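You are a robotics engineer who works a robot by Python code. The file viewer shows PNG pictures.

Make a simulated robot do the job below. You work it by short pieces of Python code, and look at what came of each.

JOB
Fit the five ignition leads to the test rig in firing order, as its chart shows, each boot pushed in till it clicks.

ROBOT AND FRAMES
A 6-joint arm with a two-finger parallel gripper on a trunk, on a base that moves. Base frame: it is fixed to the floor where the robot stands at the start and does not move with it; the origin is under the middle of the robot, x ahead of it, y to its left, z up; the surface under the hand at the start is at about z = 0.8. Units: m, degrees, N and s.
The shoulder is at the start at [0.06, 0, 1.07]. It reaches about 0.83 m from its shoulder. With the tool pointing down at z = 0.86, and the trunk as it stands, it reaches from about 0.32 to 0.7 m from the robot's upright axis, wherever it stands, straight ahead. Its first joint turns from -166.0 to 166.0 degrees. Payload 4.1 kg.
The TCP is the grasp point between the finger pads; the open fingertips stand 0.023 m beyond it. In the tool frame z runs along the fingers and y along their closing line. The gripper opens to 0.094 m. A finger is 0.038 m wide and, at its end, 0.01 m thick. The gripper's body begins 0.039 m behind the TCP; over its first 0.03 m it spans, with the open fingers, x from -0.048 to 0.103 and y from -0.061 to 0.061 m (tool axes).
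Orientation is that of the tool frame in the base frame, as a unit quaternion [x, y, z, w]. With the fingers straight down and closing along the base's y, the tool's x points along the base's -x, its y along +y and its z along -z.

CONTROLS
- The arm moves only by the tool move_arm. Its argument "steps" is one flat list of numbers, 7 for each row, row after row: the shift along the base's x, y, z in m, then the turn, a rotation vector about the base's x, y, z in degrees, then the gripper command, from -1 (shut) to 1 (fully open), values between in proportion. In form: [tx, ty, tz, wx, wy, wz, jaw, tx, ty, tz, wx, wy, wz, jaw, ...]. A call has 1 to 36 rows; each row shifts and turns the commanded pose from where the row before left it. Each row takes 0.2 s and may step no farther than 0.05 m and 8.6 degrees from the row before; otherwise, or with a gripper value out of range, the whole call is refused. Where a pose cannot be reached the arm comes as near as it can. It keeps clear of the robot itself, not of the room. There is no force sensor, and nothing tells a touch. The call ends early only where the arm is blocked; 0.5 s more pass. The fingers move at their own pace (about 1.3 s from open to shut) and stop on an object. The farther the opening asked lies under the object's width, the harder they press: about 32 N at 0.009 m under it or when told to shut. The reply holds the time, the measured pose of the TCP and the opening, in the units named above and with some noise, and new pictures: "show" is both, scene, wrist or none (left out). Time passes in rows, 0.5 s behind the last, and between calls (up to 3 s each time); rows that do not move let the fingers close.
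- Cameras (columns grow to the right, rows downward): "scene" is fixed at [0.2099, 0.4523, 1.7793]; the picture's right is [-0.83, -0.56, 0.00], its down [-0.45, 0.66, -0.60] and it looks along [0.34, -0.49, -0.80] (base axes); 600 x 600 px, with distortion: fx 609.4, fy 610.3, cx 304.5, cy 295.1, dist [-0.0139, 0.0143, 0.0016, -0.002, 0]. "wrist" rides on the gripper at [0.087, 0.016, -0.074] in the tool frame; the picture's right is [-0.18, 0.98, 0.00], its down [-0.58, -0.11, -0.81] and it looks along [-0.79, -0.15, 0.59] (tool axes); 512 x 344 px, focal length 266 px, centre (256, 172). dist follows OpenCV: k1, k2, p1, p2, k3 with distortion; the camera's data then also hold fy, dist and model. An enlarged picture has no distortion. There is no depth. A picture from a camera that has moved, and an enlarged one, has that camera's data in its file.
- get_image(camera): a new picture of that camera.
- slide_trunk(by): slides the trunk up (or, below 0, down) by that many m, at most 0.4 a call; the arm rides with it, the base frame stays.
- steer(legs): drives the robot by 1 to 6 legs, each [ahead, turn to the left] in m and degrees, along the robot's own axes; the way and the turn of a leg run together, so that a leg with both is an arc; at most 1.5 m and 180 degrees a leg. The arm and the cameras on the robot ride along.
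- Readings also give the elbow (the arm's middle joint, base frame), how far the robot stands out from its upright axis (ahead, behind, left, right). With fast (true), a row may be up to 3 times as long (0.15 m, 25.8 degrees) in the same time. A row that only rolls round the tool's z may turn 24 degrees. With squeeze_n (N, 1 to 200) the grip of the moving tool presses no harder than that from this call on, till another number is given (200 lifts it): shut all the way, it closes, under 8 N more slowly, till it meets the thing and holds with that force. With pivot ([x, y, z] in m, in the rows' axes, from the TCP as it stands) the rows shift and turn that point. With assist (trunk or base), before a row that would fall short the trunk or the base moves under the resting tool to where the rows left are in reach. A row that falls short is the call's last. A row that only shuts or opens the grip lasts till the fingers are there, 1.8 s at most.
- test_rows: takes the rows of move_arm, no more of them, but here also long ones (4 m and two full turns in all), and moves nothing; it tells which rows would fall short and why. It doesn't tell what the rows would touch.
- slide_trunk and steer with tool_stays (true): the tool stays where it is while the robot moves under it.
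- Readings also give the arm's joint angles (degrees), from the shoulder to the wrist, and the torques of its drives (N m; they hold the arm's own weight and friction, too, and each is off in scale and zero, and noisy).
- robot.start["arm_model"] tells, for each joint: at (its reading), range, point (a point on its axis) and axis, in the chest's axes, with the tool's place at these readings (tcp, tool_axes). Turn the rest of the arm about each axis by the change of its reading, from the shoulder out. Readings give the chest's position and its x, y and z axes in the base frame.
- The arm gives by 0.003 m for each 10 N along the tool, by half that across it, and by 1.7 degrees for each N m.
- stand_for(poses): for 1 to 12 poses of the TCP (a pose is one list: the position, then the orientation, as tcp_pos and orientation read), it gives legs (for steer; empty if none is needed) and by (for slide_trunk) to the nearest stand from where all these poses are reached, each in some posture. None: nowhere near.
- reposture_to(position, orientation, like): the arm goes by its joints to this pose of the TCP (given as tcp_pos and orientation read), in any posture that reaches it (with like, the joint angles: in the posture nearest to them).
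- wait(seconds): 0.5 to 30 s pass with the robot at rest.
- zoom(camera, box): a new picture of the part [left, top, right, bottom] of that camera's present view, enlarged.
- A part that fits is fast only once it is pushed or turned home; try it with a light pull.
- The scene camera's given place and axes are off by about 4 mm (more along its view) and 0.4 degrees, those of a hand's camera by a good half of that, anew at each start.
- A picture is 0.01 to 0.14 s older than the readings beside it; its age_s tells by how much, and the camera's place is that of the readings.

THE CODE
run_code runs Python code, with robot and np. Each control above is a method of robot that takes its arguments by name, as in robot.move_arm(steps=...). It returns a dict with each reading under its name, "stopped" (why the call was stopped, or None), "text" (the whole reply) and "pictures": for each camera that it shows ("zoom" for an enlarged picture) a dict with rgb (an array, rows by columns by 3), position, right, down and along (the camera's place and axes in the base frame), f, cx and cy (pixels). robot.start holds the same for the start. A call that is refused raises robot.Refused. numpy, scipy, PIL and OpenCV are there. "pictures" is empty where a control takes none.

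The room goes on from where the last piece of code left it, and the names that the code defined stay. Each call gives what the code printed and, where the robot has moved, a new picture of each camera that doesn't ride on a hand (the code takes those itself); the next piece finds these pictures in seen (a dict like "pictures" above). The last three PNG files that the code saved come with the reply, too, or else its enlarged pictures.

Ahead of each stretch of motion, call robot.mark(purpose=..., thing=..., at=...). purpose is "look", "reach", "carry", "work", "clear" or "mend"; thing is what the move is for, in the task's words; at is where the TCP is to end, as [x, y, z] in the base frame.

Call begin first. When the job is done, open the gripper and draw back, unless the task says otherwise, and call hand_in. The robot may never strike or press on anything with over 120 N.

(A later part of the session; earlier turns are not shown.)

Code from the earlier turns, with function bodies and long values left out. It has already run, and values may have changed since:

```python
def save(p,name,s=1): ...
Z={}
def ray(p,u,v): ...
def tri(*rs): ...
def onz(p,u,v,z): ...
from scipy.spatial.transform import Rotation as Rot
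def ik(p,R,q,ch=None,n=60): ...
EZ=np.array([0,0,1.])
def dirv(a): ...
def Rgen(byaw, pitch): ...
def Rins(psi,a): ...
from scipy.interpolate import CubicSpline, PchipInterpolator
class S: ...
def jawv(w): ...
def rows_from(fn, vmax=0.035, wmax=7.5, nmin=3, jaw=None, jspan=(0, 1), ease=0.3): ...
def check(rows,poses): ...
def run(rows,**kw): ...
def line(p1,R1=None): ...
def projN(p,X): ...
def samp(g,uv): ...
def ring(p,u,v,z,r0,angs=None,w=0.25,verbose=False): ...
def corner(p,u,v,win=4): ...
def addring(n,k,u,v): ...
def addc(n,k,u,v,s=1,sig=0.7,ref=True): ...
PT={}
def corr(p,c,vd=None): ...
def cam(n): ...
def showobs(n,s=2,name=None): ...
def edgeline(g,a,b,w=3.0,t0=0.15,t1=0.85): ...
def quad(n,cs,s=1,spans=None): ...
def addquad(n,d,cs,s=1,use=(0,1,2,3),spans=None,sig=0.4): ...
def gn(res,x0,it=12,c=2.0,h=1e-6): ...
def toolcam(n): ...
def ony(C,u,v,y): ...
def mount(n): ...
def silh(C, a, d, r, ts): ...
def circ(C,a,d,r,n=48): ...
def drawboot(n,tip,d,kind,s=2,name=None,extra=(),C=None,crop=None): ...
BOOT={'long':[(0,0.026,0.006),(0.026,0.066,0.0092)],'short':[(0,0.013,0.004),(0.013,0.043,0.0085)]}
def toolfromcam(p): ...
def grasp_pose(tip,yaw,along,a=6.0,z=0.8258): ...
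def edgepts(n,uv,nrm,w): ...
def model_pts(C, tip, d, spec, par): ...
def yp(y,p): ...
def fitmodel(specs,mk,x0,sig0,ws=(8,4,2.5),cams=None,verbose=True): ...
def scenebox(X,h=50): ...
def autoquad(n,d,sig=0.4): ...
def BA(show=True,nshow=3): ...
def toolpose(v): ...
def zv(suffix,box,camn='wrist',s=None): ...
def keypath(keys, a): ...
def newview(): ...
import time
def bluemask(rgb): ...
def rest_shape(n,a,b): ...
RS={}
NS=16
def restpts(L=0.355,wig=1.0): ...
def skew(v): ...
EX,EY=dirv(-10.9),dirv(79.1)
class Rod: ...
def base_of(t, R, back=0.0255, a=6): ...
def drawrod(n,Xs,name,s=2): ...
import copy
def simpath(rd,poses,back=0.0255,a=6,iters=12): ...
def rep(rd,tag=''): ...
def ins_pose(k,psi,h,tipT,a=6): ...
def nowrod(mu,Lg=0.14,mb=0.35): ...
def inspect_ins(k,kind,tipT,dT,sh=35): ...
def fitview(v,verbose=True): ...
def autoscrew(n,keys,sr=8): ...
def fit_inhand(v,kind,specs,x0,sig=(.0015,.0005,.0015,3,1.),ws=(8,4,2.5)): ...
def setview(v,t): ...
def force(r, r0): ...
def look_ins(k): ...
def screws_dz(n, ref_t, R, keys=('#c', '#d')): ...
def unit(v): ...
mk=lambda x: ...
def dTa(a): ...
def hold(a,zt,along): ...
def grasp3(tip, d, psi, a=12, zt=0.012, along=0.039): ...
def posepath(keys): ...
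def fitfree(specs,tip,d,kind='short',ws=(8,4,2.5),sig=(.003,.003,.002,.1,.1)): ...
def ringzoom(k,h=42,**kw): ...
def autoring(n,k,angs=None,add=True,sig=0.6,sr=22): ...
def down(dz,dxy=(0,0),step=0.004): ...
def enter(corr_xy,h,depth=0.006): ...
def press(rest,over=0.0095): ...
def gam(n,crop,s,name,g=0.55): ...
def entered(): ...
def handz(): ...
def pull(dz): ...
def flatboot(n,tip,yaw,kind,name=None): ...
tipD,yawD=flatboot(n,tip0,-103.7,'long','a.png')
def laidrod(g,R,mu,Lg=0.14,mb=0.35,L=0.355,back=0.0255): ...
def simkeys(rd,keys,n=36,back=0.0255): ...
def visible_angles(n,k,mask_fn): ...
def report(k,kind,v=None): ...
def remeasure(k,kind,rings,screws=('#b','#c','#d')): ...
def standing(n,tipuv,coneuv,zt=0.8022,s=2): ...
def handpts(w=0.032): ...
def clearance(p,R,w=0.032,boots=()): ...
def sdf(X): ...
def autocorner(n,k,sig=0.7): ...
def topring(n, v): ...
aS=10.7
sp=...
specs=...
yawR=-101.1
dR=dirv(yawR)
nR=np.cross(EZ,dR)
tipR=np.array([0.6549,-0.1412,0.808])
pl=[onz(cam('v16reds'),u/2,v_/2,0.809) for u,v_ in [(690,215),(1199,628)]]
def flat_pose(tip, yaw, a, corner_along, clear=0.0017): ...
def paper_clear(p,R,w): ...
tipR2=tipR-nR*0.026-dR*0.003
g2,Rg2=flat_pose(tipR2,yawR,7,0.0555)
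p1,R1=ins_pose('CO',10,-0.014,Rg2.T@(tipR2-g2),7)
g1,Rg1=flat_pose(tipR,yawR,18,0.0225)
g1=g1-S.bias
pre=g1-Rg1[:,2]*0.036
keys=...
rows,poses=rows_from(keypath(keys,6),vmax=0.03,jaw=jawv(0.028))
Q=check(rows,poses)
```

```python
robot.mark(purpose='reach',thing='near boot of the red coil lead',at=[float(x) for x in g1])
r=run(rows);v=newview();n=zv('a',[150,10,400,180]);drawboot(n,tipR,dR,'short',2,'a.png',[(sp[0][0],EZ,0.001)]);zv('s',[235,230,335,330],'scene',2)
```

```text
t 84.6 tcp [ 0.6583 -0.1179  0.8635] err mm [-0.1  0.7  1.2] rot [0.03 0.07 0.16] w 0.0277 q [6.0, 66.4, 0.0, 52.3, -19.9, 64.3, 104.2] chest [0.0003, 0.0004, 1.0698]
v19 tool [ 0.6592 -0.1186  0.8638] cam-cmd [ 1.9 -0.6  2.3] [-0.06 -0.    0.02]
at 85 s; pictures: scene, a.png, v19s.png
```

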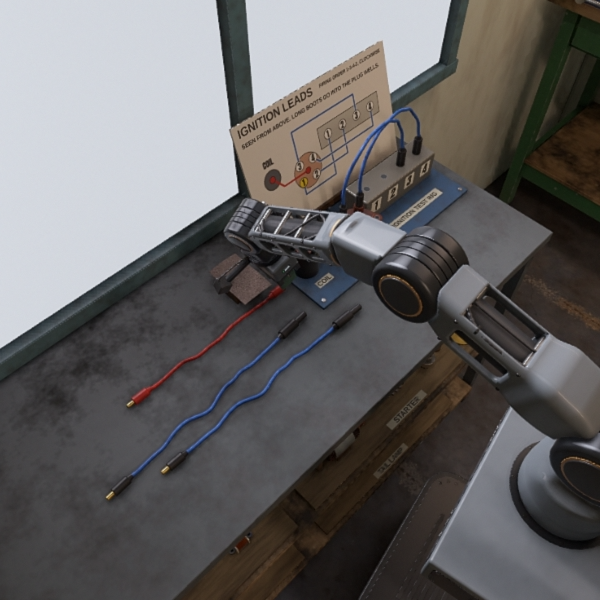

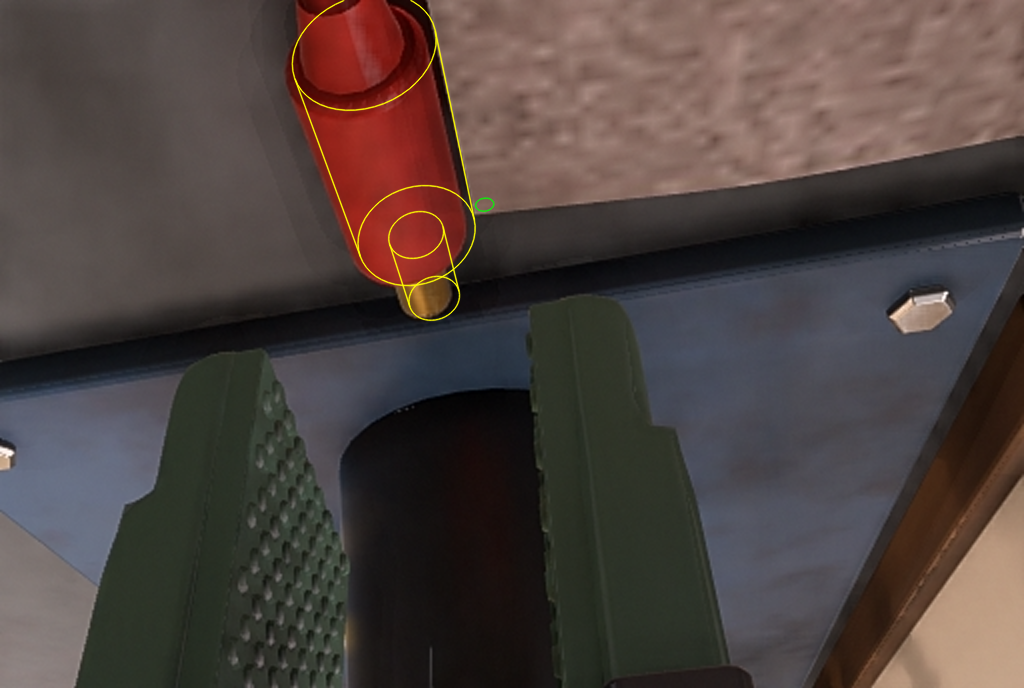

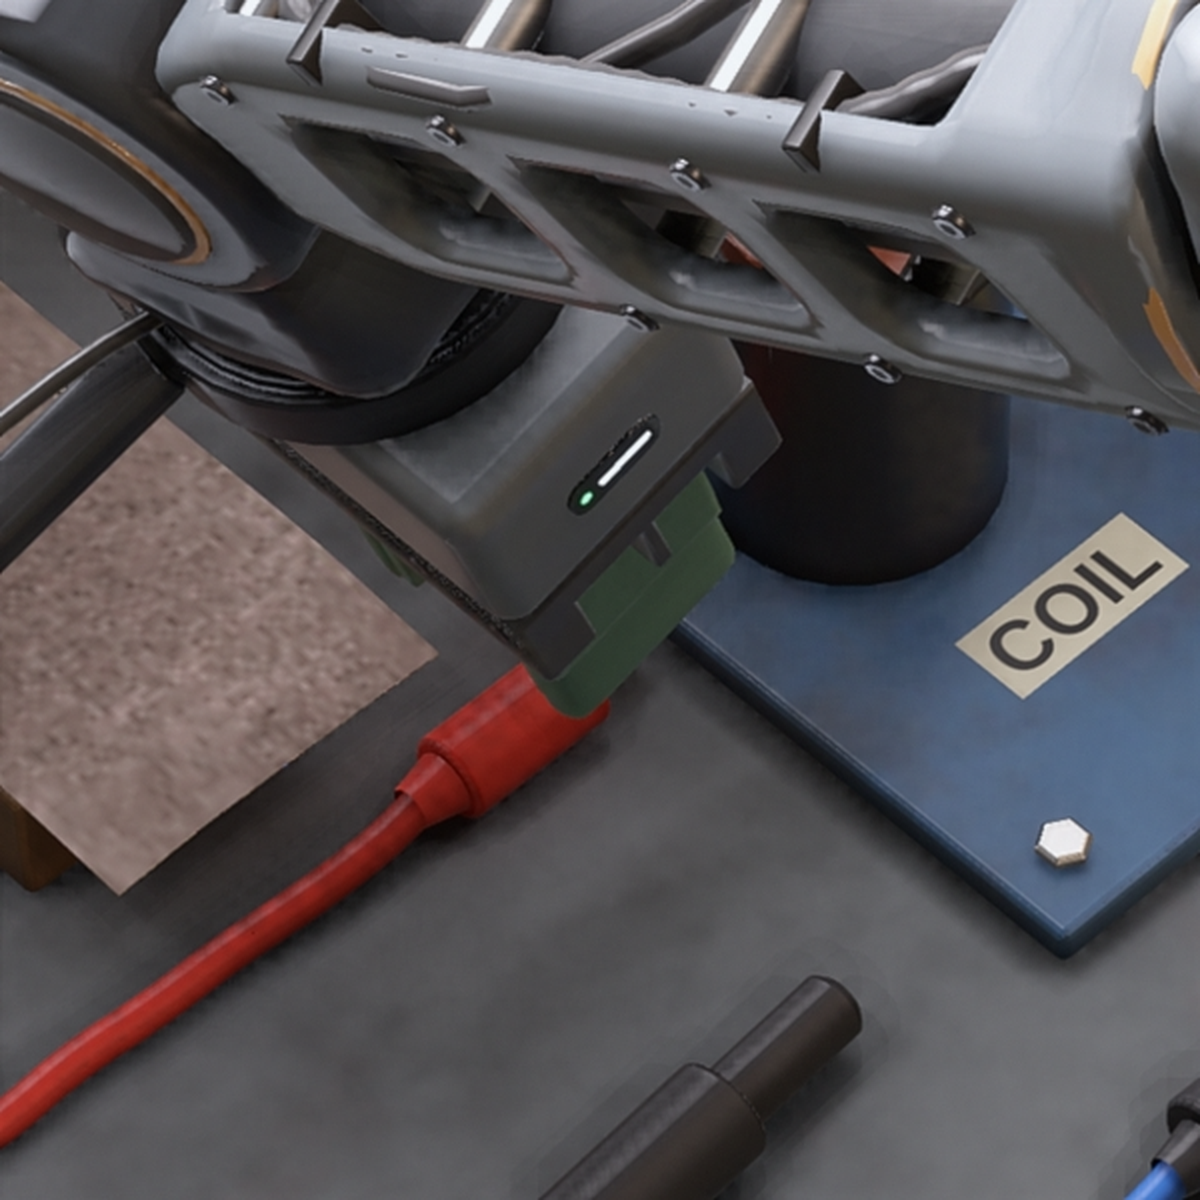

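```python
S.bias=np.array([0.0021,-0.0002,0.0014])
g1,Rg1=flat_pose(tipR,yawR,18,0.0222);g1=g1-S.bias
rows,poses=rows_from(line(g1,Rg1),vmax=0.013);r=run(np.vstack([rows,[0,0,0,0,0,0,-1]]))
if r['grip_width']>0.011:
    sh=-nR*0.027-dR*0.002;tipR2=tipR+sh
    robot.mark(purpose='carry',thing='red boot: draw it clear of the sanding block',at=[float(x) for x in S.p+sh])
    rows=[list(sh*0.2+EZ*0.0015)+[0,0,0,-1],list(sh*0.3)+[0,0,0,-1],list(sh*0.3)+[0,0,0,-1],list(sh*0.2-EZ*0.0015)+[0,0,0,-1],[0,0,0,0,0,0,jawv(0.027)]]
    r=run(rows)
    v=newview();n=zv('a',[170,60,350,200]);drawboot(n,tipR2,dR,'short',2,'a.png')
```

```text
t 86.4 tcp [ 0.6573 -0.1297  0.8294] err mm [2.3 0.3 1.4] rot [0.11 0.13 0.06] w 0.0137 q [7.1, 69.9, 0.0, 51.8, -20.5, 61.3, 104.3] chest [0.0004, 0.0004, 1.0698]
t 87.9 tcp [ 0.6289 -0.1206  0.8295] err mm [0.  2.2 1.5] rot [ 0.  -0.1  0.1] w 0.0274 q [6.7, 63.6, 0.0, 64.5, -22.0, 55.3, 107.5] chest [0.0003, 0.0005, 1.0698]
v20 tool [ 0.6298 -0.1219  0.8295] cam-cmd [0.3 0.7 1.7] [-0.09 -0.02 -0.05]
at 88 s; pictures: scene, a.png
```

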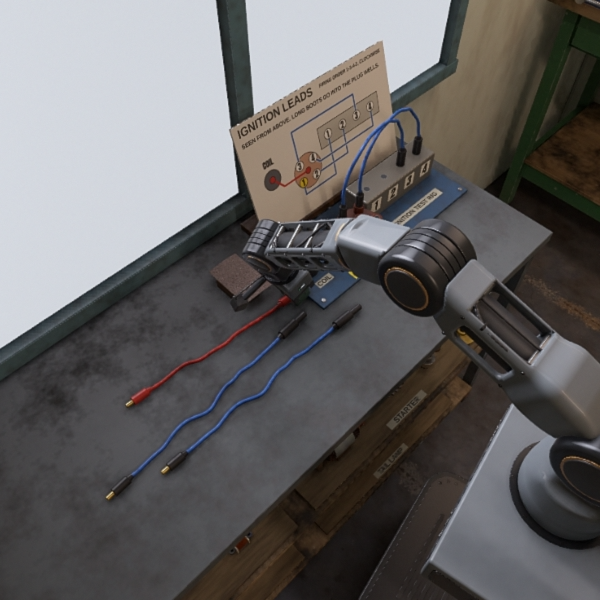

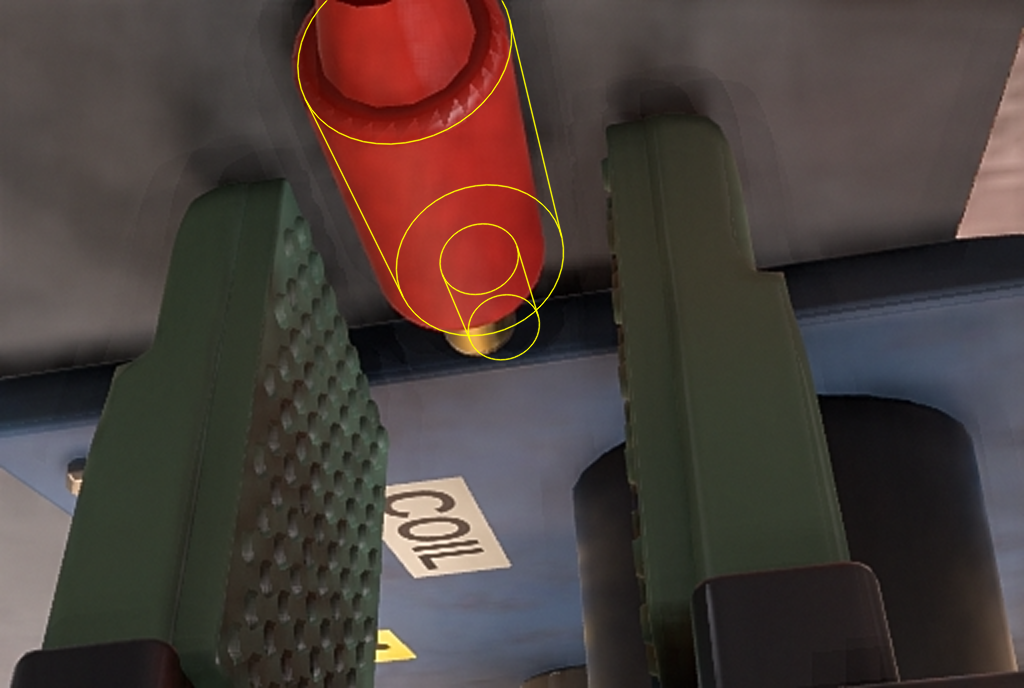

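```python
spec={'v20a':[('side',1,0,.017,.04),('side',1,1,.017,.04),('rim',1,0,-70,70,0.0015),('rim',0,0,-60,60,0.0007)]}
mk=lambda x:(np.r_[x[:2],0.808],dirv(x[2]),BOOT['short']);x=fitmodel(spec,mk,[*(tipR2-nR*0.002)[:2],yawR-3],[.003,.003,3])
tipR2,yawR2=mk(x)[0],x[2];drawboot('v20a',tipR2,dirv(yawR2),'short',2,'a.png')
S.bias=toolpose('v20')[0]-S.p
aR=7;g2,Rg2=flat_pose(tipR2,yawR2,aR,0.056,0.0014);print('paper',paper_clear(g2,Rg2,0.027),Rg2.T@(tipR2-g2));tipT=Rg2.T@(tipR2-g2);dT=dTa(aR)
keys=[(lambda pr:(pr[0]-S.bias,pr[1]))(flat_pose(tipR2,yawR+(yawR2-yawR)*s,18+(aR-18)*s,0.0222+(0.056-0.0222)*s,c)) for s,c in [(0.33,0.0028),(0.66,0.0028),(1,0.0014)]]
rows,poses=rows_from(posepath(keys),vmax=0.012,wmax=4);check(rows,poses)
robot.mark(purpose='reach',thing='body of the red boot',at=[float(x) for x in g2])
r=run(np.vstack([rows,[0,0,0,0,0,0,-1]]));v=newview();t,R=toolpose(v)
n=zv('k',[215,105,320,195]);drawboot(n,t+R@tipT,R@dT,'short',2,'b.png')
```

```text
fit [   0.6266   -0.1332 -103.8348] med|res| 0.39 sd [0.0001 0.0002 0.1789]
paper 9.0 [-0.0374 -0.      0.0233]
rows 5 end q [  7.  63.   0.  64.  -9.  53. 102.] margins [157.  55.  62. 143.  60.  65.] maxstep 4.0 ikerr 0.0
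t 90.0 tcp [ 0.6372 -0.0946  0.8277] err mm [2.  0.7 2.6] rot [-0.02 -0.02  0.17] w 0.0136 q [7.2, 63.4, 0.0, 63.8, -8.7, 53.9, 101.7] chest [0.0003, 0.0004, 1.0698]
v21 tool [ 0.6363 -0.0948  0.8273] cam-cmd [ 0.2 -0.3  2.8] [-0.16  0.12  0.13]
at 90 s; pictures: scene, a.png, b.png
```

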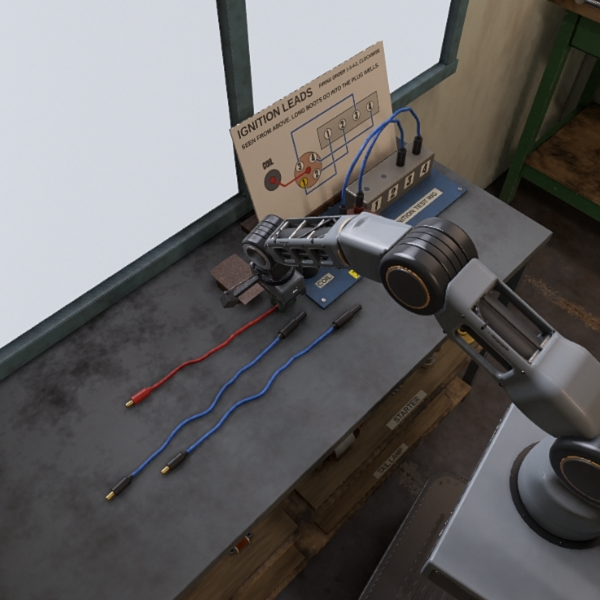

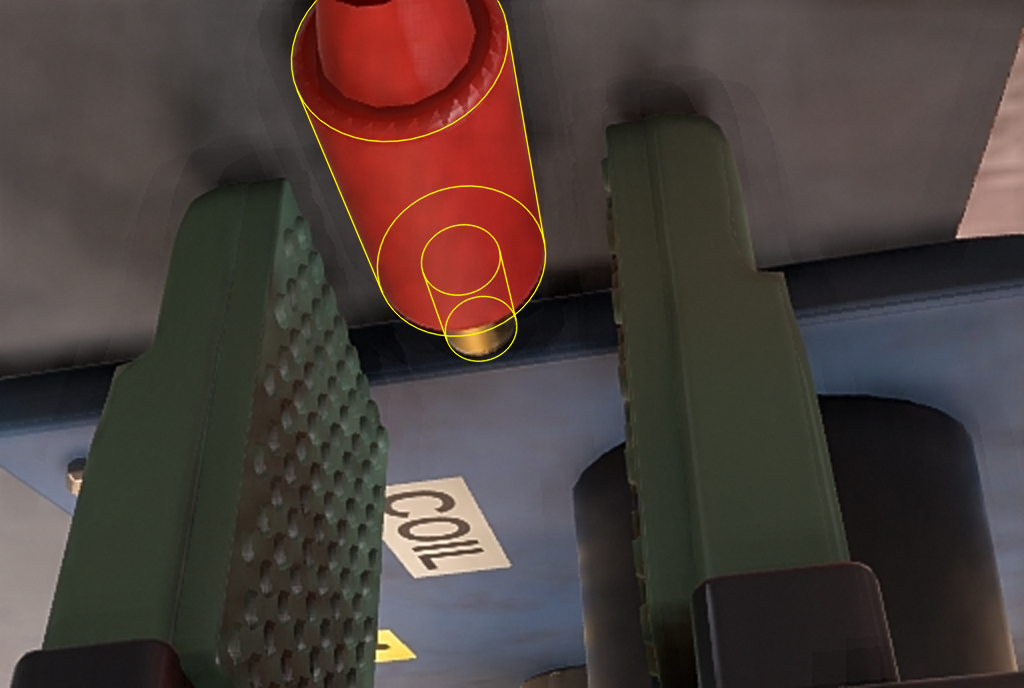

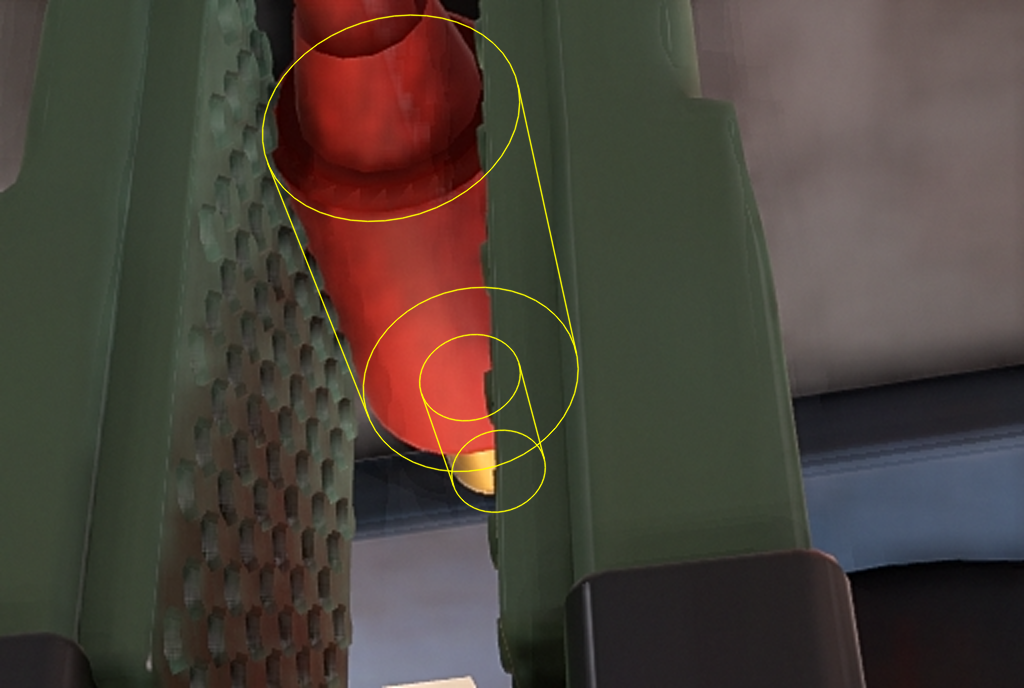

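```python
tipT=np.array([-0.0370,0.0002,0.0243]);psi=18;S.bias=np.array([0.0011,-0.0003,0.0022])
p1,R1=ins_pose('CO',psi,0.004,tipT,aR);p1=p1-S.bias;print(p1,clearance(p1-EZ*0.018,R1,0.026,['T3','T4']))
keysR=[(S.p,yawR2,aR),(S.p+[-0.004,0.002,0.04],yawR2-3,2),([0.595,-0.11,0.925],-130,-38),([0.585,-0.175,0.962],-158,-78),(p1+[-0.008,-0.002,0.014],psi-180,aR-90),(p1+[0,0,0.006],psi-180,aR-90)]
rows,poses=rows_from(keypath(keysR,6),vmax=0.025);Q=check(rows,poses)
print([min(c[1] for c in clearance(p,R,0.014,['T4','T3']).values()) for p,R in poses],[round(float(sdf(np.array([p+R@tipT])).min())*1000) for p,R in poses])
for Lg in (0.13,0.145):
    rd=laidrod(S.p,S.R,0.6,Lg,0.43,0.287,0.014)
    tr=simkeys(rd,keysR,24,0.014);simpath(rd,[(p1-EZ*h,R1) for h in np.linspace(0,0.018,3)],0.014,iters=30);rep(rd,'red');print(tr[::3].round(3).tolist())
```

```text
[ 0.6262 -0.1967  0.9423] {'fingers': ('COt', 2.3), 'body': ('T1', 5.3), 'cam': ('bootT3', 80.6), 'wrist': ('T1', 6.7)}
rows 20 end q [ 32.  51.   0.  98. 122.  64.  26.] margins [130.  55.  39.  42.  50.  70.] maxstep 10.0 ikerr 0.0
[4.0, 16.4, 34.2, 43.2, 44.4, 42.1, 42.3, 44.6, 48.6, 53.5, 53.8, 53.1, 52.7, 52.7, 49.4, 47.1, 40.3, 27.3, 19.5, 18.7] [8, 14, 32, 45, 51, 56, 60, 64, 66, 66, 65, 62, 59, 55, 50, 46, 30, 17, 11, 8]
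red tip [ 0.7617 -0.0209  0.8039] cone [ 0.7504 -0.0381  0.8473] az 57.0 dip 65.0 top 0.986 r to cap 0.305 contacts [17 18]
[[0.717, 0.238, 0.809], [0.716, 0.233, 0.808], [0.714, 0.218, 0.806], [0.712, 0.192, 0.804], [0.715, 0.156, 0.804], [0.733, 0.093, 0.804], [0.765, -0.007, 0.804], [0.76, -0.051, 0.817]]
red tip [0.7807 0.0095 0.8536] cone [ 0.7636 -0.0161  0.8904] az 56.0 dip 50.0 top 0.995 r to cap 0.331 contacts []
[[0.717, 0.238, 0.809], [0.716, 0.233, 0.807], [0.715, 0.217, 0.805], [0.716, 0.188, 0.804], [0.733, 0.142, 0.804], [0.777, 0.053, 0.804], [0.776, 0.012, 0.833], [0.781, -0.014, 0.871]]
at 90 s; pictures: none, as the robot has not moved
```

```python
class Rod2(Rod):
    tf=0.0;creep=0.0
    def step(s,p,R,iters=40,damp=0.0,contacts=True):
        rad=np.r_[np.full(NS,0.004),0.007,0.0085,0.004];kc=400.
        if not hasattr(s,'thr'): s.thr=np.zeros((NS+1,3))
        own=np.minimum(np.arange(NS+3),NS+1);M=(np.arange(NS+1)[None,:]<own[:,None])
        wn=np.zeros(NS+3);wn[:NS+1]+=s.w/2;wn[1:NS+2]+=s.w/2
        Xp=s.X if hasattr(s,'X') else s.geom(s.th,p,R)[0];th0=s.th.copy();Fn=getattr(s,'Fn',np.zeros(NS+3));Nn=getattr(s,'Nn',np.tile(EZ,(NS+3,1)))
        def energy(th,full=False):
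            X,Rs,Rp=s.geom(th,p,R);mj=np.sqrt((th-th0)**2+1e-6)
            E=0.5*(s.k*(th-s.thr)**2).sum()+wn@X[:,2]+s.tf*mj.sum()+0.5*s.visc*(s.k*(th-th0)**2).sum()
            pen=np.maximum(rad-sdf(X),0);E+=0.5*kc*(pen**2).sum()
            dx=X-Xp;dx=dx-Nn*(dx*Nn).sum(1)[:,None];m=np.sqrt((dx**2).sum(1)+1e-8);E+=(s.mu*Fn*m).sum()
            return (E,X,Rs,Rp,pen,dx,m,mj) if full else E
        for outer in range(2):
          for it in range(iters):
            E,X,Rs,Rp,pen,dx,m,mj=energy(s.th,True)
            if it==0 and outer==0: mj=np.maximum(mj,0.03)
            a=np.linalg.norm(s.th,axis=1)[:,None,None]+1e-9;K=skew(s.th);Jl=np.eye(3)+(1-np.cos(a))/a**2*K+(a-np.sin(a))/a**3*K@K
            J=-(skew(X[:,None,:]-X[None,:NS+1,:])@(Rp@Jl)[None])*M[:,:,None,None];J=J.transpose(0,2,1,3).reshape(NS+3,3,-1)
            G=wn[:,None]*EZ+(s.mu*Fn/m)[:,None]*dx;Hn=(s.mu*Fn/m)[:,None,None]*(np.eye(3)-Nn[:,:,None]*Nn[:,None,:]);F=np.zeros((NS+3,3))
            if pen.max()>0:
                D0=sdf(X);Nr=np.stack([(sdf(X+1e-5*e)-D0)/1e-5 for e in np.eye(3)],-1)
                F=(kc*pen[...,None]*Nr).sum(0);G=G-F;Hn=Hn+kc*np.einsum('ij,ijk,ijl->jkl',(pen>0)*1.,Nr,Nr)
            g=(s.k*(s.th-s.thr+s.visc*(s.th-th0))+s.tf*(s.th-th0)/mj).ravel()+np.einsum('nk,nkj->j',G,J)
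            H=np.diag((s.k*(1+s.visc)+s.tf/mj).ravel())+J.reshape(-1,J.shape[2]).T@(Hn@J).reshape(-1,J.shape[2])
            d=-np.linalg.solve(H,g).reshape(-1,3);al=min(1,0.15/np.abs(d).max())
            for _ in range(8):
                if energy(s.th+al*d)<E:break
                al*=0.4
            s.th=s.th+al*d
            if np.abs(al*d).max()<2e-5:break
          Fn=np.linalg.norm(F,axis=1);Nn=np.where(Fn[:,None]>0,F/np.maximum(Fn,1e-9)[:,None],EZ)
        s.X,s.Rs,_=s.geom(s.th,p,R);s.Fn,s.Nn=Fn,Nn;return s.X
Rod2.visc=0.0
gA0=np.array([0.4403,-0.3178,0.8248])
HA=[[(gA0,-100.8,6),(gA0+[0,-0.003,0.05],-100.8,-2),([0.44,-0.38,0.97],-112,-48),([0.45,-0.49,1.02],-150,-84)],
[([0.45,-0.49,1.02],-150,-84),([0.405,-0.515,1.0],-158,-84),([0.40,-0.545,0.945],-172,-84)],
[([0.40,-0.545,0.945],-172,-84),([0.285,-0.515,0.965],-174,-84)],
[([0.285,-0.515,0.965],-174,-84),([0.43,-0.57,0.95],-184,-84),([0.55,-0.562,0.945],-193,-84),([0.585,-0.555,0.935],-195,-84),([0.585,-0.555,0.90],-195,-84)]]
gD0=np.array([0.4222,-0.0771,0.8255])
HD=[[(gD0,yawD,6),(gD0+[-0.002,-0.01,0.04],yawD,0),([0.385,-0.21,0.91],-112,-42),([0.365,-0.36,0.935],-143,-80),([0.405,-0.505,0.947],-175,-84),([0.53,-0.518,0.947],-188,-84),([0.595,-0.502,0.935],-192,-84),([0.595,-0.502,0.90],-192,-84)]]
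def replay(H,ns,Lg=0.14,mb=0.35,mu=0.8,wig=1,tf=0,tw=0.8,visc=0):
    rd=Rod2(Lg,mb,0.355,wig,tw,mu);rd.tf=tf;rd.visc=visc;k=H[0][0]
    for i in range(3): rd.step(*base_of(np.array(k[0]),Rgen(k[1],k[2])),10)
    out=[]
    for keys,n in zip(H,ns):
        f=keypath(keys,6)
        for s_ in list(np.linspace(0,1,n))+[1,1]: rd.step(*base_of(*f(s_)),8)
        out.append(rd.X.copy())
    return out
t0=time.time()
print('real: cone v4 (.535,-.307,.869); tip v5 (.541,-.316) cone(.533,-.339,.853); tip v6 (.507,-.371); end tip (.508,-.365) cone (.532,-.370,.847); D tip (.525,-.276) cone (.533,-.295,.848)')
RES={}
for kw in [dict(),dict(wig=0,tf=0.003),dict(wig=1,tf=0.003),dict(wig=1,tf=0.008),dict(wig=0,tf=0.008),dict(wig=1,mu=0.35)]:
    o=replay(HA,[20,9,7,15],**kw);o2=replay(HD,[30],**kw);RES[str(kw)]=o
    print(kw,o[0][NS].round(3),o[1][-1][:2].round(3),o[1][NS].round(3),o[2][-1][:2].round(3),o[3][-1][:2].round(3),o[3][NS].round(3),'D',o2[0][-1][:2].round(3),o2[0][NS].round(3))
print(time.time()-t0)
```

```text
real: cone v4 (.535,-.307,.869); tip v5 (.541,-.316) cone(.533,-.339,.853); tip v6 (.507,-.371); end tip (.508,-.365) cone (.532,-.370,.847); D tip (.525,-.276) cone (.533,-.295,.848)
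{} [ 0.541 -0.319  0.868] [ 0.55  -0.344] [ 0.541 -0.358  0.857] [ 0.507 -0.378] [ 0.507 -0.37 ] [ 0.508 -0.376  0.851] D [ 0.525 -0.262] [ 0.532 -0.282  0.846]
{'wig': 0, 'tf': 0.003} [ 0.587 -0.263  0.894] [ 0.594 -0.262] [ 0.575 -0.298  0.912] [ 0.479 -0.33 ] [ 0.479 -0.327] [ 0.496 -0.343  0.845] D [ 0.526 -0.249] [ 0.533 -0.272  0.845]
{'wig': 1, 'tf': 0.003} [ 0.583 -0.264  0.908] [ 0.613 -0.292] [ 0.592 -0.325  0.914] [ 0.516 -0.37 ] [ 0.513 -0.36 ] [ 0.535 -0.364  0.85 ] D [ 0.528 -0.238] [ 0.534 -0.268  0.841]
{'wig': 1, 'tf': 0.008} [ 0.627 -0.338  0.887] [ 0.599 -0.371] [ 0.589 -0.397  0.852] [ 0.517 -0.405] [ 0.546 -0.413] [ 0.579 -0.415  0.848] D [ 0.698 -0.339] [ 0.707 -0.355  0.849]
{'wig': 0, 'tf': 0.008} [ 0.641 -0.357  0.881] [ 0.645 -0.349] [ 0.623 -0.376  0.883] [ 0.53  -0.379] [ 0.55  -0.386] [ 0.583 -0.392  0.847] D [ 0.691 -0.369] [ 0.702 -0.381  0.85 ]
{'wig': 1, 'mu': 0.35} [ 0.539 -0.313  0.87 ] [ 0.561 -0.332] [ 0.548 -0.351  0.855] [ 0.508 -0.382] [ 0.518 -0.279] [ 0.526 -0.31   0.839] D [ 0.518 -0.234] [ 0.528 -0.263  0.84 ]
30.258183479309082
at 90 s; pictures: none, as the robot has not moved
```

```python
for kw in [dict(wig=1,tf=0.001),dict(wig=1,tf=0.0015,mu=1.0)]:
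    o=replay(HA,[20,9,7,15],**kw);o2=replay(HD,[30],**kw)
    print(kw,o[0][NS].round(3),o[1][-1][:2].round(3),o[1][NS].round(3),o[2][-1][:2].round(3),o[3][-1][:2].round(3),o[3][NS].round(3),'D',o2[0][-1][:2].round(3),o2[0][NS].round(3))
a=onz(cam('l3'),23,166,0.808);b=onz(cam('l2'),236,82,0.808)
C=cam('v5l');d=unit(b-a);nn=np.cross(EZ,d);im=Z['v5l']['rgb'].astype(float);w=np.clip(im[...,0]-im[...,2]-30,0,50)
ts=np.arange(0.002,np.linalg.norm(b-a)-0.001,0.004);off=np.arange(-0.02,0.0201,0.0005);rr=[]
for t_ in ts:
    X=a+d*t_+off[:,None]*nn;X[:,2]=0.804+0.004*(np.exp(-t_/0.04)+np.exp(-(ts[-1]-t_)/0.04));I=samp(w,projN(C,X));rr.append((t_,(I*off).sum()/max(I.sum(),1e-6)))
RSR=np.array(rr);LR=np.linalg.norm(b-a);print(LR,(RSR[::4,1]*1000).round(1));print((RS['B'][::5,1]*1000).round(1))
def redrod(Lg=0.14,mu=0.8,tf=0.001):
    rd=Rod2(Lg,0.43,0.287,1,0.8,mu);rd.tf=tf
    s_=np.linspace(0,LR,NS+1);y=np.interp(s_,RSR[:,0],RSR[:,1]);y[0]=y[-1]=0;Pn=np.c_[s_,y,0*s_];rd.seg[:NS]=np.diff(Pn,axis=0)
    for i in range(3): rd.step(*base_of(S.p,S.R,0.014),10)
    return rd
def simposes(rd,f,n,back=0.014,tail=()):
    tr=[]
    for pr in [f(s_) for s_ in np.linspace(0,1,n)]+list(tail): rd.step(*base_of(*pr,back),8);tr.append(rd.X[-1].copy())
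    return np.array(tr)
tail=[(p1-EZ*h,R1) for h in (0,0.009,0.018,0.018,0.018,0.018)]
rd=redrod();tr=simposes(rd,keypath(keysR,6),22,tail=tail);rep(rd,'as planned');print(tr[::3].round(3).tolist())
```

```text
{'wig': 1, 'tf': 0.001} [ 0.585 -0.264  0.906] [ 0.613 -0.292] [ 0.591 -0.324  0.914] [ 0.507 -0.374] [ 0.505 -0.373] [ 0.511 -0.376  0.851] D [ 0.526 -0.257] [ 0.532 -0.279  0.845]
{'wig': 1, 'tf': 0.0015, 'mu': 1.0} [ 0.59  -0.35   0.867] [ 0.577 -0.362] [ 0.569 -0.38   0.856] [ 0.519 -0.38 ] [ 0.505 -0.368] [ 0.518 -0.37   0.85 ] D [ 0.508 -0.256] [ 0.518 -0.28   0.844]
0.28264452499309356 [ 1.   1.1 -0.6 -1.3 -2.6 -2.3 -2.3  1.1  3.5  3.1  3.3  4.  -0.1 -4.9 -4.3 -2.3 -0.2  0.7]
[ 0.2  0.4 -0.4 -0.3 -2.7 -4.8 -3.  -2.8  2.4  7.8  3.1 -5.1 -7.4 -4.7 -0.2 -0.3  0.1  0.8]
as planned tip [ 0.7733 -0.0015  0.8338] cone [ 0.7591 -0.0243  0.8736] az 58.0 dip 56.0 top 0.992 r to cap 0.321 contacts [17]
[[0.717, 0.237, 0.809], [0.716, 0.232, 0.807], [0.714, 0.213, 0.805], [0.717, 0.179, 0.804], [0.737, 0.124, 0.804], [0.77, 0.025, 0.804], [0.773, -0.012, 0.839], [0.774, -0.014, 0.847], [0.773, -0.002, 0.835], [0.773, -0.001, 0.834]]
at 90 s; pictures: none, as the robot has not moved
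```

```python
def uv_(X): return np.array([(X-PT['TC'])@EX,(X-PT['TC'])@EY])
print('paper corners',uv_(sp[0][0]),uv_(sp[1][0]),uv_(onz(cam('v16reds'),360/2,160/2,0.824)),'chart foot',uv_(onz(cam('v16reds'),758/2,128/2,0.8)),uv_(onz(cam('v16reds'),738/2,47/2,0.815)))
def sdf(X):
    u=(X-PT['TC'])@EX;v=(X-PT['TC'])@EY;z=X[:,2]
    def box(c,h):
        q=np.abs(np.c_[u,v,z]-c)-h;return np.linalg.norm(np.maximum(q,0),axis=1)+np.minimum(q.max(1),0)
    def cyl(cu,cv,r,z0,z1):
        q=np.c_[np.hypot(u-cu,v-cv)-r,np.abs(z-(z0+z1)/2)-(z1-z0)/2];return np.linalg.norm(np.maximum(q,0),axis=1)+np.minimum(q.max(1),0)
    D=[z-0.8,box([0.025,-0.08,0.79],[0.085,0.24,0.019]),box([0.06,-0.1725,0.83],[0.03,0.1125,0.046]),cyl(0,0,0.046,0.848,0.882),cyl(0.035,0.115,0.026,0.8,0.884),np.maximum((0.125+(z-0.82)*0.25)-u,v-0.125)]
    D+=[cyl(a,b,0.0105,0.88,0.901) for a,b in [(0,0),(.024,.024),(.024,-.024),(-.024,.024),(-.024,-.024),(.035,.115)]]
    D+=[box([0.1,0.235,0.81],[0.055,0.035,0.018])]
    return np.array(D)
NAMES=['bench','plate','block','cap','coil','chart','TC','T3','T4','T1','T2','COt','sander']
def landscape(mkrod,back):
    p,R=base_of(np.array([0.3,0.5,1.3]),Rins(0,7),back,7);out=[]
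    for az in range(0,360,30):
        rd=mkrod();rd.tf=0;del rd.X;rd.Fn[:]=0;ax=R.T@np.cross(EZ,dirv(az));rd.th[:]=ax*2.5/17
        for i in range(2): X=rd.step(p,R,15)
        d=X[NS]-p;a0=np.degrees(np.arctan2(d[1],d[0]));E=0.5*(rd.k*rd.th**2).sum()+(np.r_[rd.w,0,0]/2+np.r_[0,rd.w,0]/2)@(X[:,2]-p[2])
        for i in range(12): X=rd.step(p,R,15)
        d=X[NS]-p;out.append((az,round(a0),round(np.degrees(np.arctan2(d[1],d[0]))),round(E*1000,2)))
    print(out,'reach',np.hypot(*d[:2]),'drop',d[2])
base_rd=redrod();landscape(lambda:copy.deepcopy(base_rd),0.014)
```

```text
paper corners [0.0453 0.2001] [0.0449 0.2699] [0.1563 0.1994] chart foot [0.1298 0.133 ] [0.136  0.1312]
[(0, 4, 26, np.float64(42.23)), (30, 33, 49, np.float64(42.16)), (60, 62, 69, np.float64(42.12)), (90, 90, 90, np.float64(42.1)), (120, 118, 111, np.float64(42.12)), (150, 147, 131, np.float64(42.16)), (180, 176, 154, np.float64(42.23)), (210, -154, -178, np.float64(42.31)), (240, -122, -141, np.float64(42.39)), (270, -90, -90, np.float64(42.41)), (300, -58, -39, np.float64(42.39)), (330, -26, -2, np.float64(42.31))] reach 0.2039034516832084 drop -0.06646192569124443
at 90 s; pictures: none, as the robot has not moved
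```

```python
def Rspin(yaw,tilt,spin,a):
    # boot frame: tip azimuth yaw, tilted down by tilt, hand spun about the boot's axis
    R=Rgen(yaw,a-tilt);return Rot.from_rotvec(-R@dTa(a)*np.radians(spin)).as_matrix()@R
def spinpath(keys,a):
    K=np.array([np.r_[k[0],k[1:]] for k in keys],float)
    d=np.r_[0,np.cumsum([max(np.linalg.norm((b-a_)[:3])/0.035,np.linalg.norm((b-a_)[3:])/7.5) for a_,b in zip(K[:-1],K[1:])])];d/=d[-1];sp_=PchipInterpolator(d,K)
    return lambda s:(lambda k:(k[:3],Rspin(k[3],k[4],k[5],a)))(sp_(s))
psi=22;p1,R1=ins_pose('CO',psi,0.004,tipT,aR);p1=p1-S.bias;print(clearance(p1-EZ*0.018,R1,0.026,['T3','T4']))
tail=[(p1-EZ*h,R1) for h in (0,0.009,0.018,0.018,0.018,0.018)]
opts={}
sf=psi-180+92
opts['spin']=spinpath([(S.p,yawR2,0,0),(S.p+[-0.006,0.002,0.04],yawR2,3,-10),([0.595,-0.095,0.91],-98,14,-55),([0.575,-0.14,0.955],-94,55,-72),(p1+[-0.012,0,0.016],-92,90,sf),(p1+[0,0,0.006],-92,90,sf)],aR)
opts['spin2']=spinpath([(S.p,yawR2,0,0),(S.p+[-0.006,0.002,0.04],yawR2,3,-10),([0.595,-0.095,0.91],-98,20,-50),([0.56,-0.14,0.955],-94,60,-68),(p1+[-0.015,0,0.016],-92,90,sf-6),(p1+[0,0,0.006],-92,90,sf)],aR)
opts['yaw']=keypath([(S.p,yawR2,aR),(S.p+[-0.006,0.002,0.04],yawR2-8,aR),([0.595,-0.10,0.91],-152,0),([0.575,-0.15,0.955],-166,-48),(p1+[-0.012,0,0.016],psi-182,aR-90),(p1+[0,0,0.006],psi-180,aR-90)],6)
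for name,f in opts.items():
    print(name,np.abs(f(1)[1]-R1).max());rows,poses=rows_from(f,vmax=0.025);Q=check(rows,poses);print('  min j6',Q[:,5].min().round(),'clear',min(min(c[1] for c in clearance(p,R,0.014,['T4','T3']).values()) for p,R in poses[1:]))
    for tf in (0,0.001,0.002):
        rd=redrod(tf=tf);tr=simposes(rd,f,22,tail=tail);rep(rd,'   tf %.3f'%tf)
```

```text
{'fingers': ('COt', 2.3), 'body': ('T1', 5.6), 'cam': ('bootT3', 78.2), 'wrist': ('T1', 4.0)}
spin 2.220446049250313e-16
rows 23 end q [ 33.  52.   0.  95. -63. -66. 209.] margins [130.  56.  25. 100.  48. -37.] maxstep 67.0 ikerr 0.0
  min j6 -67.0 clear 13.7
   tf 0.000 tip [ 0.7826 -0.0107  0.8277] cone [ 0.7667 -0.0316  0.8678] az 53.0 dip 57.0 top 0.99 r to cap 0.319 contacts []
   tf 0.001 tip [0.6392 0.0378 0.8292] cone [0.6398 0.0112 0.8691] az 91.0 dip 56.0 top 0.991 r to cap 0.313 contacts []
   tf 0.002 tip [0.6346 0.0402 0.8309] cone [0.636  0.0127 0.8702] az 93.0 dip 55.0 top 0.991 r to cap 0.314 contacts []
spin2 2.220446049250313e-16
rows 22 end q [ 33.  52.   0.  95. 117.  66.  29.] margins [131.  56.  25.  11.  49.  69.] maxstep 85.0 ikerr 0.0
  min j6 2.0 clear 13.7
   tf 0.000 tip [ 0.7823 -0.0104  0.8277] cone [ 0.7663 -0.0313  0.8678] az 53.0 dip 57.0 top 0.99 r to cap 0.319 contacts []
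   tf 0.001 tip [0.6554 0.0374 0.8289] cone [0.6541 0.0108 0.8688] az 87.0 dip 56.0 top 0.991 r to cap 0.315 contacts []
   tf 0.002 tip [0.6532 0.04   0.8305] cone [0.6522 0.0125 0.8698] az 88.0 dip 55.0 top 0.991 r to cap 0.316 contacts []
yaw 4.440892098500626e-16
rows 23 end q [ 33.  52.   0.  95. 117.  66.  29.] margins [130.  55.  35.  44.  49.  30.] maxstep 23.0 ikerr 0.0
  min j6 24.0 clear 13.7
   tf 0.000 tip [ 0.8458 -0.0858  0.8274] cone [ 0.8225 -0.0979  0.8676] az 27.0 dip 57.0 top 0.988 r to cap 0.307 contacts []
   tf 0.001 tip [ 0.8441 -0.0815  0.8276] cone [ 0.821  -0.0943  0.8677] az 29.0 dip 57.0 top 0.988 r to cap 0.308 contacts []
   tf 0.002 tip [ 0.8345 -0.062   0.8292] cone [ 0.8123 -0.0777  0.8687] az 35.0 dip 56.0 top 0.988 r to cap 0.313 contacts []
at 90 s; pictures: none, as the robot has not moved
```

```python
best={}
for name,ks in {'m1':[([0.59,-0.10,0.885],-104,28,-38),([0.55,-0.14,0.90],-106,62,-54)],'m2':[([0.59,-0.10,0.885],-106,22,-36),([0.55,-0.14,0.90],-110,55,-52)]}.items():
    f=spinpath([(S.p,yawR2,0,0),(S.p+[-0.006,0.002,0.035],yawR2,4,-8)]+ks+[([0.525,-0.175,0.90],-108,90,-57)],aR)
    rows,poses=rows_from(f,vmax=0.025);Q=check(rows,poses);print('  min j6',Q[:,5].min().round(),'clear',[min(c[1] for c in clearance(p,R,0.014,['T4','T3']).values()) for p,R in poses[::2]],poses[-1][1][:,2]);best[name]=(f,rows)
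    f2=keypath([([0.525,-0.175,0.90],-165,aR-90),([0.585,-0.195,0.953],-163,aR-90),(p1+[-0.008,0,0.012],psi-180,aR-90),(p1+[0,0,0.006],psi-180,aR-90)],6)
    for tf in (0,0.001,0.002):
        rd=redrod(tf=tf);tr=simposes(rd,f,22,tail=[f(1)]*3);rep(rd,'   tf %.3f'%tf);simposes(rd,f2,10,tail=tail);rep(rd,'        end')
```

```text
rows 19 end q [ 37.  50.   0. 118. 126.  76.  10.] margins [127.  56.  27.  32.  39.  70.] maxstep 45.0 ikerr 0.0
  min j6 11.0 clear [3.8, 25.8, 44.4, 48.2, 51.7, 50.8, 52.8, 59.1, 59.1, 57.8] [ 0.9587  0.2569 -0.1219]
   tf 0.000 tip [0.6604 0.0251 0.804 ] cone [0.6468 0.0024 0.8441] az 59.0 dip 57.0 top 0.966 r to cap 0.305 contacts [18]
        end tip [ 0.8281 -0.0574  0.8274] cone [ 0.8068 -0.0728  0.8676] az 36.0 dip 57.0 top 0.989 r to cap 0.312 contacts []
   tf 0.001 tip [0.6303 0.0426 0.8058] cone [0.6199 0.0174 0.8454] az 68.0 dip 55.0 top 0.966 r to cap 0.316 contacts []
        end tip [0.7096 0.0271 0.8282] cone [0.702  0.0018 0.8683] az 73.0 dip 57.0 top 0.99 r to cap 0.32 contacts []
   tf 0.002 tip [0.6222 0.0507 0.8101] cone [0.6126 0.0235 0.8485] az 71.0 dip 53.0 top 0.966 r to cap 0.322 contacts []
        end tip [0.6987 0.0307 0.8285] cone [0.6922 0.0048 0.8684] az 76.0 dip 56.0 top 0.991 r to cap 0.319 contacts []
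rows 19 end q [ 37.  50.   0. 118. 126.  76.  10.] margins [127.  56.  26.  26.  39.  70.] maxstep 62.0 ikerr 0.0
  min j6 7.0 clear [3.9, 26.0, 45.8, 48.5, 50.7, 51.1, 55.6, 61.8, 59.1, 57.8] [ 0.9587  0.2569 -0.1219]
   tf 0.000 tip [0.6684 0.0201 0.804 ] cone [ 0.6536 -0.0018  0.8441] az 56.0 dip 57.0 top 0.966 r to cap 0.302 contacts [18]
        end tip [ 0.8286 -0.0581  0.8274] cone [ 0.8073 -0.0734  0.8676] az 36.0 dip 57.0 top 0.989 r to cap 0.312 contacts []
   tf 0.001 tip [0.6329 0.0415 0.8058] cone [0.6223 0.0164 0.8453] az 67.0 dip 55.0 top 0.966 r to cap 0.316 contacts []
        end tip [0.7122 0.0263 0.8282] cone [0.7043 0.0011 0.8683] az 72.0 dip 57.0 top 0.99 r to cap 0.32 contacts []
   tf 0.002 tip [0.6198 0.0515 0.8102] cone [0.6105 0.0242 0.8485] az 71.0 dip 53.0 top 0.967 r to cap 0.322 contacts []
        end tip [0.6962 0.0313 0.8285] cone [0.6901 0.0053 0.8685] az 77.0 dip 56.0 top 0.991 r to cap 0.319 contacts []
at 90 s; pictures: none, as the robot has not moved
```

```python
def simposes(rd,f,n,back=0.014,tail=(),a=None):
    tr=[];a=aR if a is None else a
    for pr in [f(s_) for s_ in np.linspace(0,1,n)]+list(tail): rd.step(*base_of(*pr,back,a),8);tr.append(rd.X[-1].copy())
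    return np.array(tr)
def lean(R,az,deg): return Rot.from_rotvec(np.cross(EZ,dirv(az))*np.radians(deg)).as_matrix()@R
cands={}
for name,(laz,ldeg) in {'l125':(125,14),'l140':(140,16)}.items():
    k=[(S.p+[-0.005,0.002,0.04],Rgen(yawR2-2,0)),([0.60,-0.115,0.915],Rspin(-106,42,-28,aR)),([0.575,-0.175,0.957],lean(Rins(26,aR),laz,ldeg+6)),([0.595,-0.197,0.963],lean(Rins(22,aR),laz,ldeg))]
    f=posepath(k);rows,poses=rows_from(f,vmax=0.025);Q=check(rows,poses);print('  min j6',Q[:,5].min().round(),'clear',[min(c[1] for c in clearance(p,R,0.014,['T4','T3']).values()) for p,R in poses[::2]],[round(float(sdf(np.array([p+R@tipT])).min())*1000) for p,R in poses[-6:]]);cands[name]=rows
    pa,Ra=f(1);rv=Rot.from_matrix(R1@Ra.T).as_rotvec();f2=lambda s:(pa+(p1+EZ*0.006-pa)*s,Rot.from_rotvec(rv*s).as_matrix()@Ra)
    for tf in (0,0.001,0.002):
        rd=redrod(tf=tf);tr=simposes(rd,f,22,tail=[f(1)]*3);rep(rd,'   tf %.3f'%tf);simposes(rd,f2,6,tail=tail);rep(rd,'        end')
```

```text
rows 19 end q [ 35.  48.   0. 103. 119.  71.  11.] margins [129.  55.  38.  45.  41.  71.] maxstep 16.0 ikerr 0.0
  min j6 33.0 clear [4.0, 26.2, 44.1, 41.7, 41.2, 40.5, 44.8, 48.6, 37.2, 30.1] [38, 39, 42, 36, 31, 30]
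   tf 0.000 tip [ 0.4801 -0.0051  0.8363] cone [ 0.4934 -0.0241  0.8783] az 125.0 dip 61.0 top 1.018 r to cap 0.29 contacts []
        end tip [ 0.5151 -0.001   0.8298] cone [ 0.5297 -0.0231  0.8698] az 124.0 dip 57.0 top 0.992 r to cap 0.281 contacts []
   tf 0.001 tip [0.507  0.0128 0.8376] cone [ 0.5169 -0.0089  0.8793] az 115.0 dip 60.0 top 1.018 r to cap 0.298 contacts []
        end tip [0.5403 0.0142 0.83  ] cone [ 0.552  -0.0098  0.8699] az 116.0 dip 56.0 top 0.992 r to cap 0.29 contacts []
   tf 0.002 tip [0.5418 0.0302 0.8414] cone [0.5476 0.0058 0.8823] az 103.0 dip 58.0 top 1.019 r to cap 0.306 contacts []
        end tip [0.5768 0.0305 0.8317] cone [0.5843 0.0042 0.8711] az 106.0 dip 55.0 top 0.992 r to cap 0.302 contacts []
rows 19 end q [ 35.  50.   0. 102. 121.  76.  10.] margins [129.  55.  39.  43.  35.  71.] maxstep 16.0 ikerr 0.0
  min j6 32.0 clear [4.2, 27.1, 44.2, 41.5, 40.6, 41.1, 45.9, 49.5, 34.7, 27.2] [38, 39, 41, 35, 31, 30]
   tf 0.000 tip [ 0.4367 -0.0451  0.8329] cone [ 0.4542 -0.0598  0.8752] az 140.0 dip 62.0 top 1.017 r to cap 0.274 contacts []
        end tip [ 0.4744 -0.0352  0.8298] cone [ 0.4937 -0.0534  0.8698] az 137.0 dip 57.0 top 0.991 r to cap 0.262 contacts []
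   tf 0.001 tip [ 0.4546 -0.0245  0.8333] cone [ 0.47   -0.0422  0.8752] az 131.0 dip 61.0 top 1.017 r to cap 0.282 contacts []
        end tip [ 0.4877 -0.0213  0.83  ] cone [ 0.5055 -0.0412  0.8699] az 132.0 dip 56.0 top 0.991 r to cap 0.27 contacts []
   tf 0.002 tip [ 0.4703 -0.0061  0.8372] cone [ 0.484  -0.0268  0.8783] az 124.0 dip 59.0 top 1.018 r to cap 0.291 contacts []
        end tip [ 0.507  -0.0031  0.8316] cone [ 0.5227 -0.0256  0.871 ] az 125.0 dip 55.0 top 0.991 r to cap 0.28 contacts []
at 90 s; pictures: none, as the robot has not moved
```

```python
laz,ldeg=133,15
k=[(S.p+[-0.005,0.002,0.04],Rgen(yawR2-2,0)),([0.60,-0.115,0.915],Rspin(-106,42,-28,aR)),([0.575,-0.175,0.957],lean(Rins(26,aR),laz,ldeg+6)),([0.595,-0.197,0.963],lean(Rins(22,aR),laz,ldeg))]
rows,poses=rows_from(posepath(k),vmax=0.025,wmax=6.5);Q=check(rows,poses);print(robot.test_rows(steps=[float(x) for x in rows.ravel()])['text'])
robot.mark(purpose='carry',thing='red boot to the coil',at=[float(x) for x in p1])
r=run(rows);v=newview();save(Z[v],'a.png',2);zv('s',[220,160,420,360],'scene',2)
```

```text
rows 21 end q [ 35.  49.   0. 103. 120.  73.  10.] margins [129.  55.  39.  44.  38.  71.] maxstep 14.0 ikerr 0.0
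every row is in reach
t 94.7 tcp [ 0.5963 -0.1958  0.9645] err mm [1.3 1.2 1.5] rot [ 0.24 -0.17 -0.09] w 0.0135 q [35.1, 49.1, 0.0, 102.4, 120.1, 73.4, 10.6] chest [0.0003, 0.0004, 1.0698]
v22 tool [ 0.5955 -0.1969  0.9648] cam-cmd [-1.6 -1.   1.4] [ 0.24 -0.05  0.  ]
at 95 s; pictures: scene, a.png, v22s.png
```

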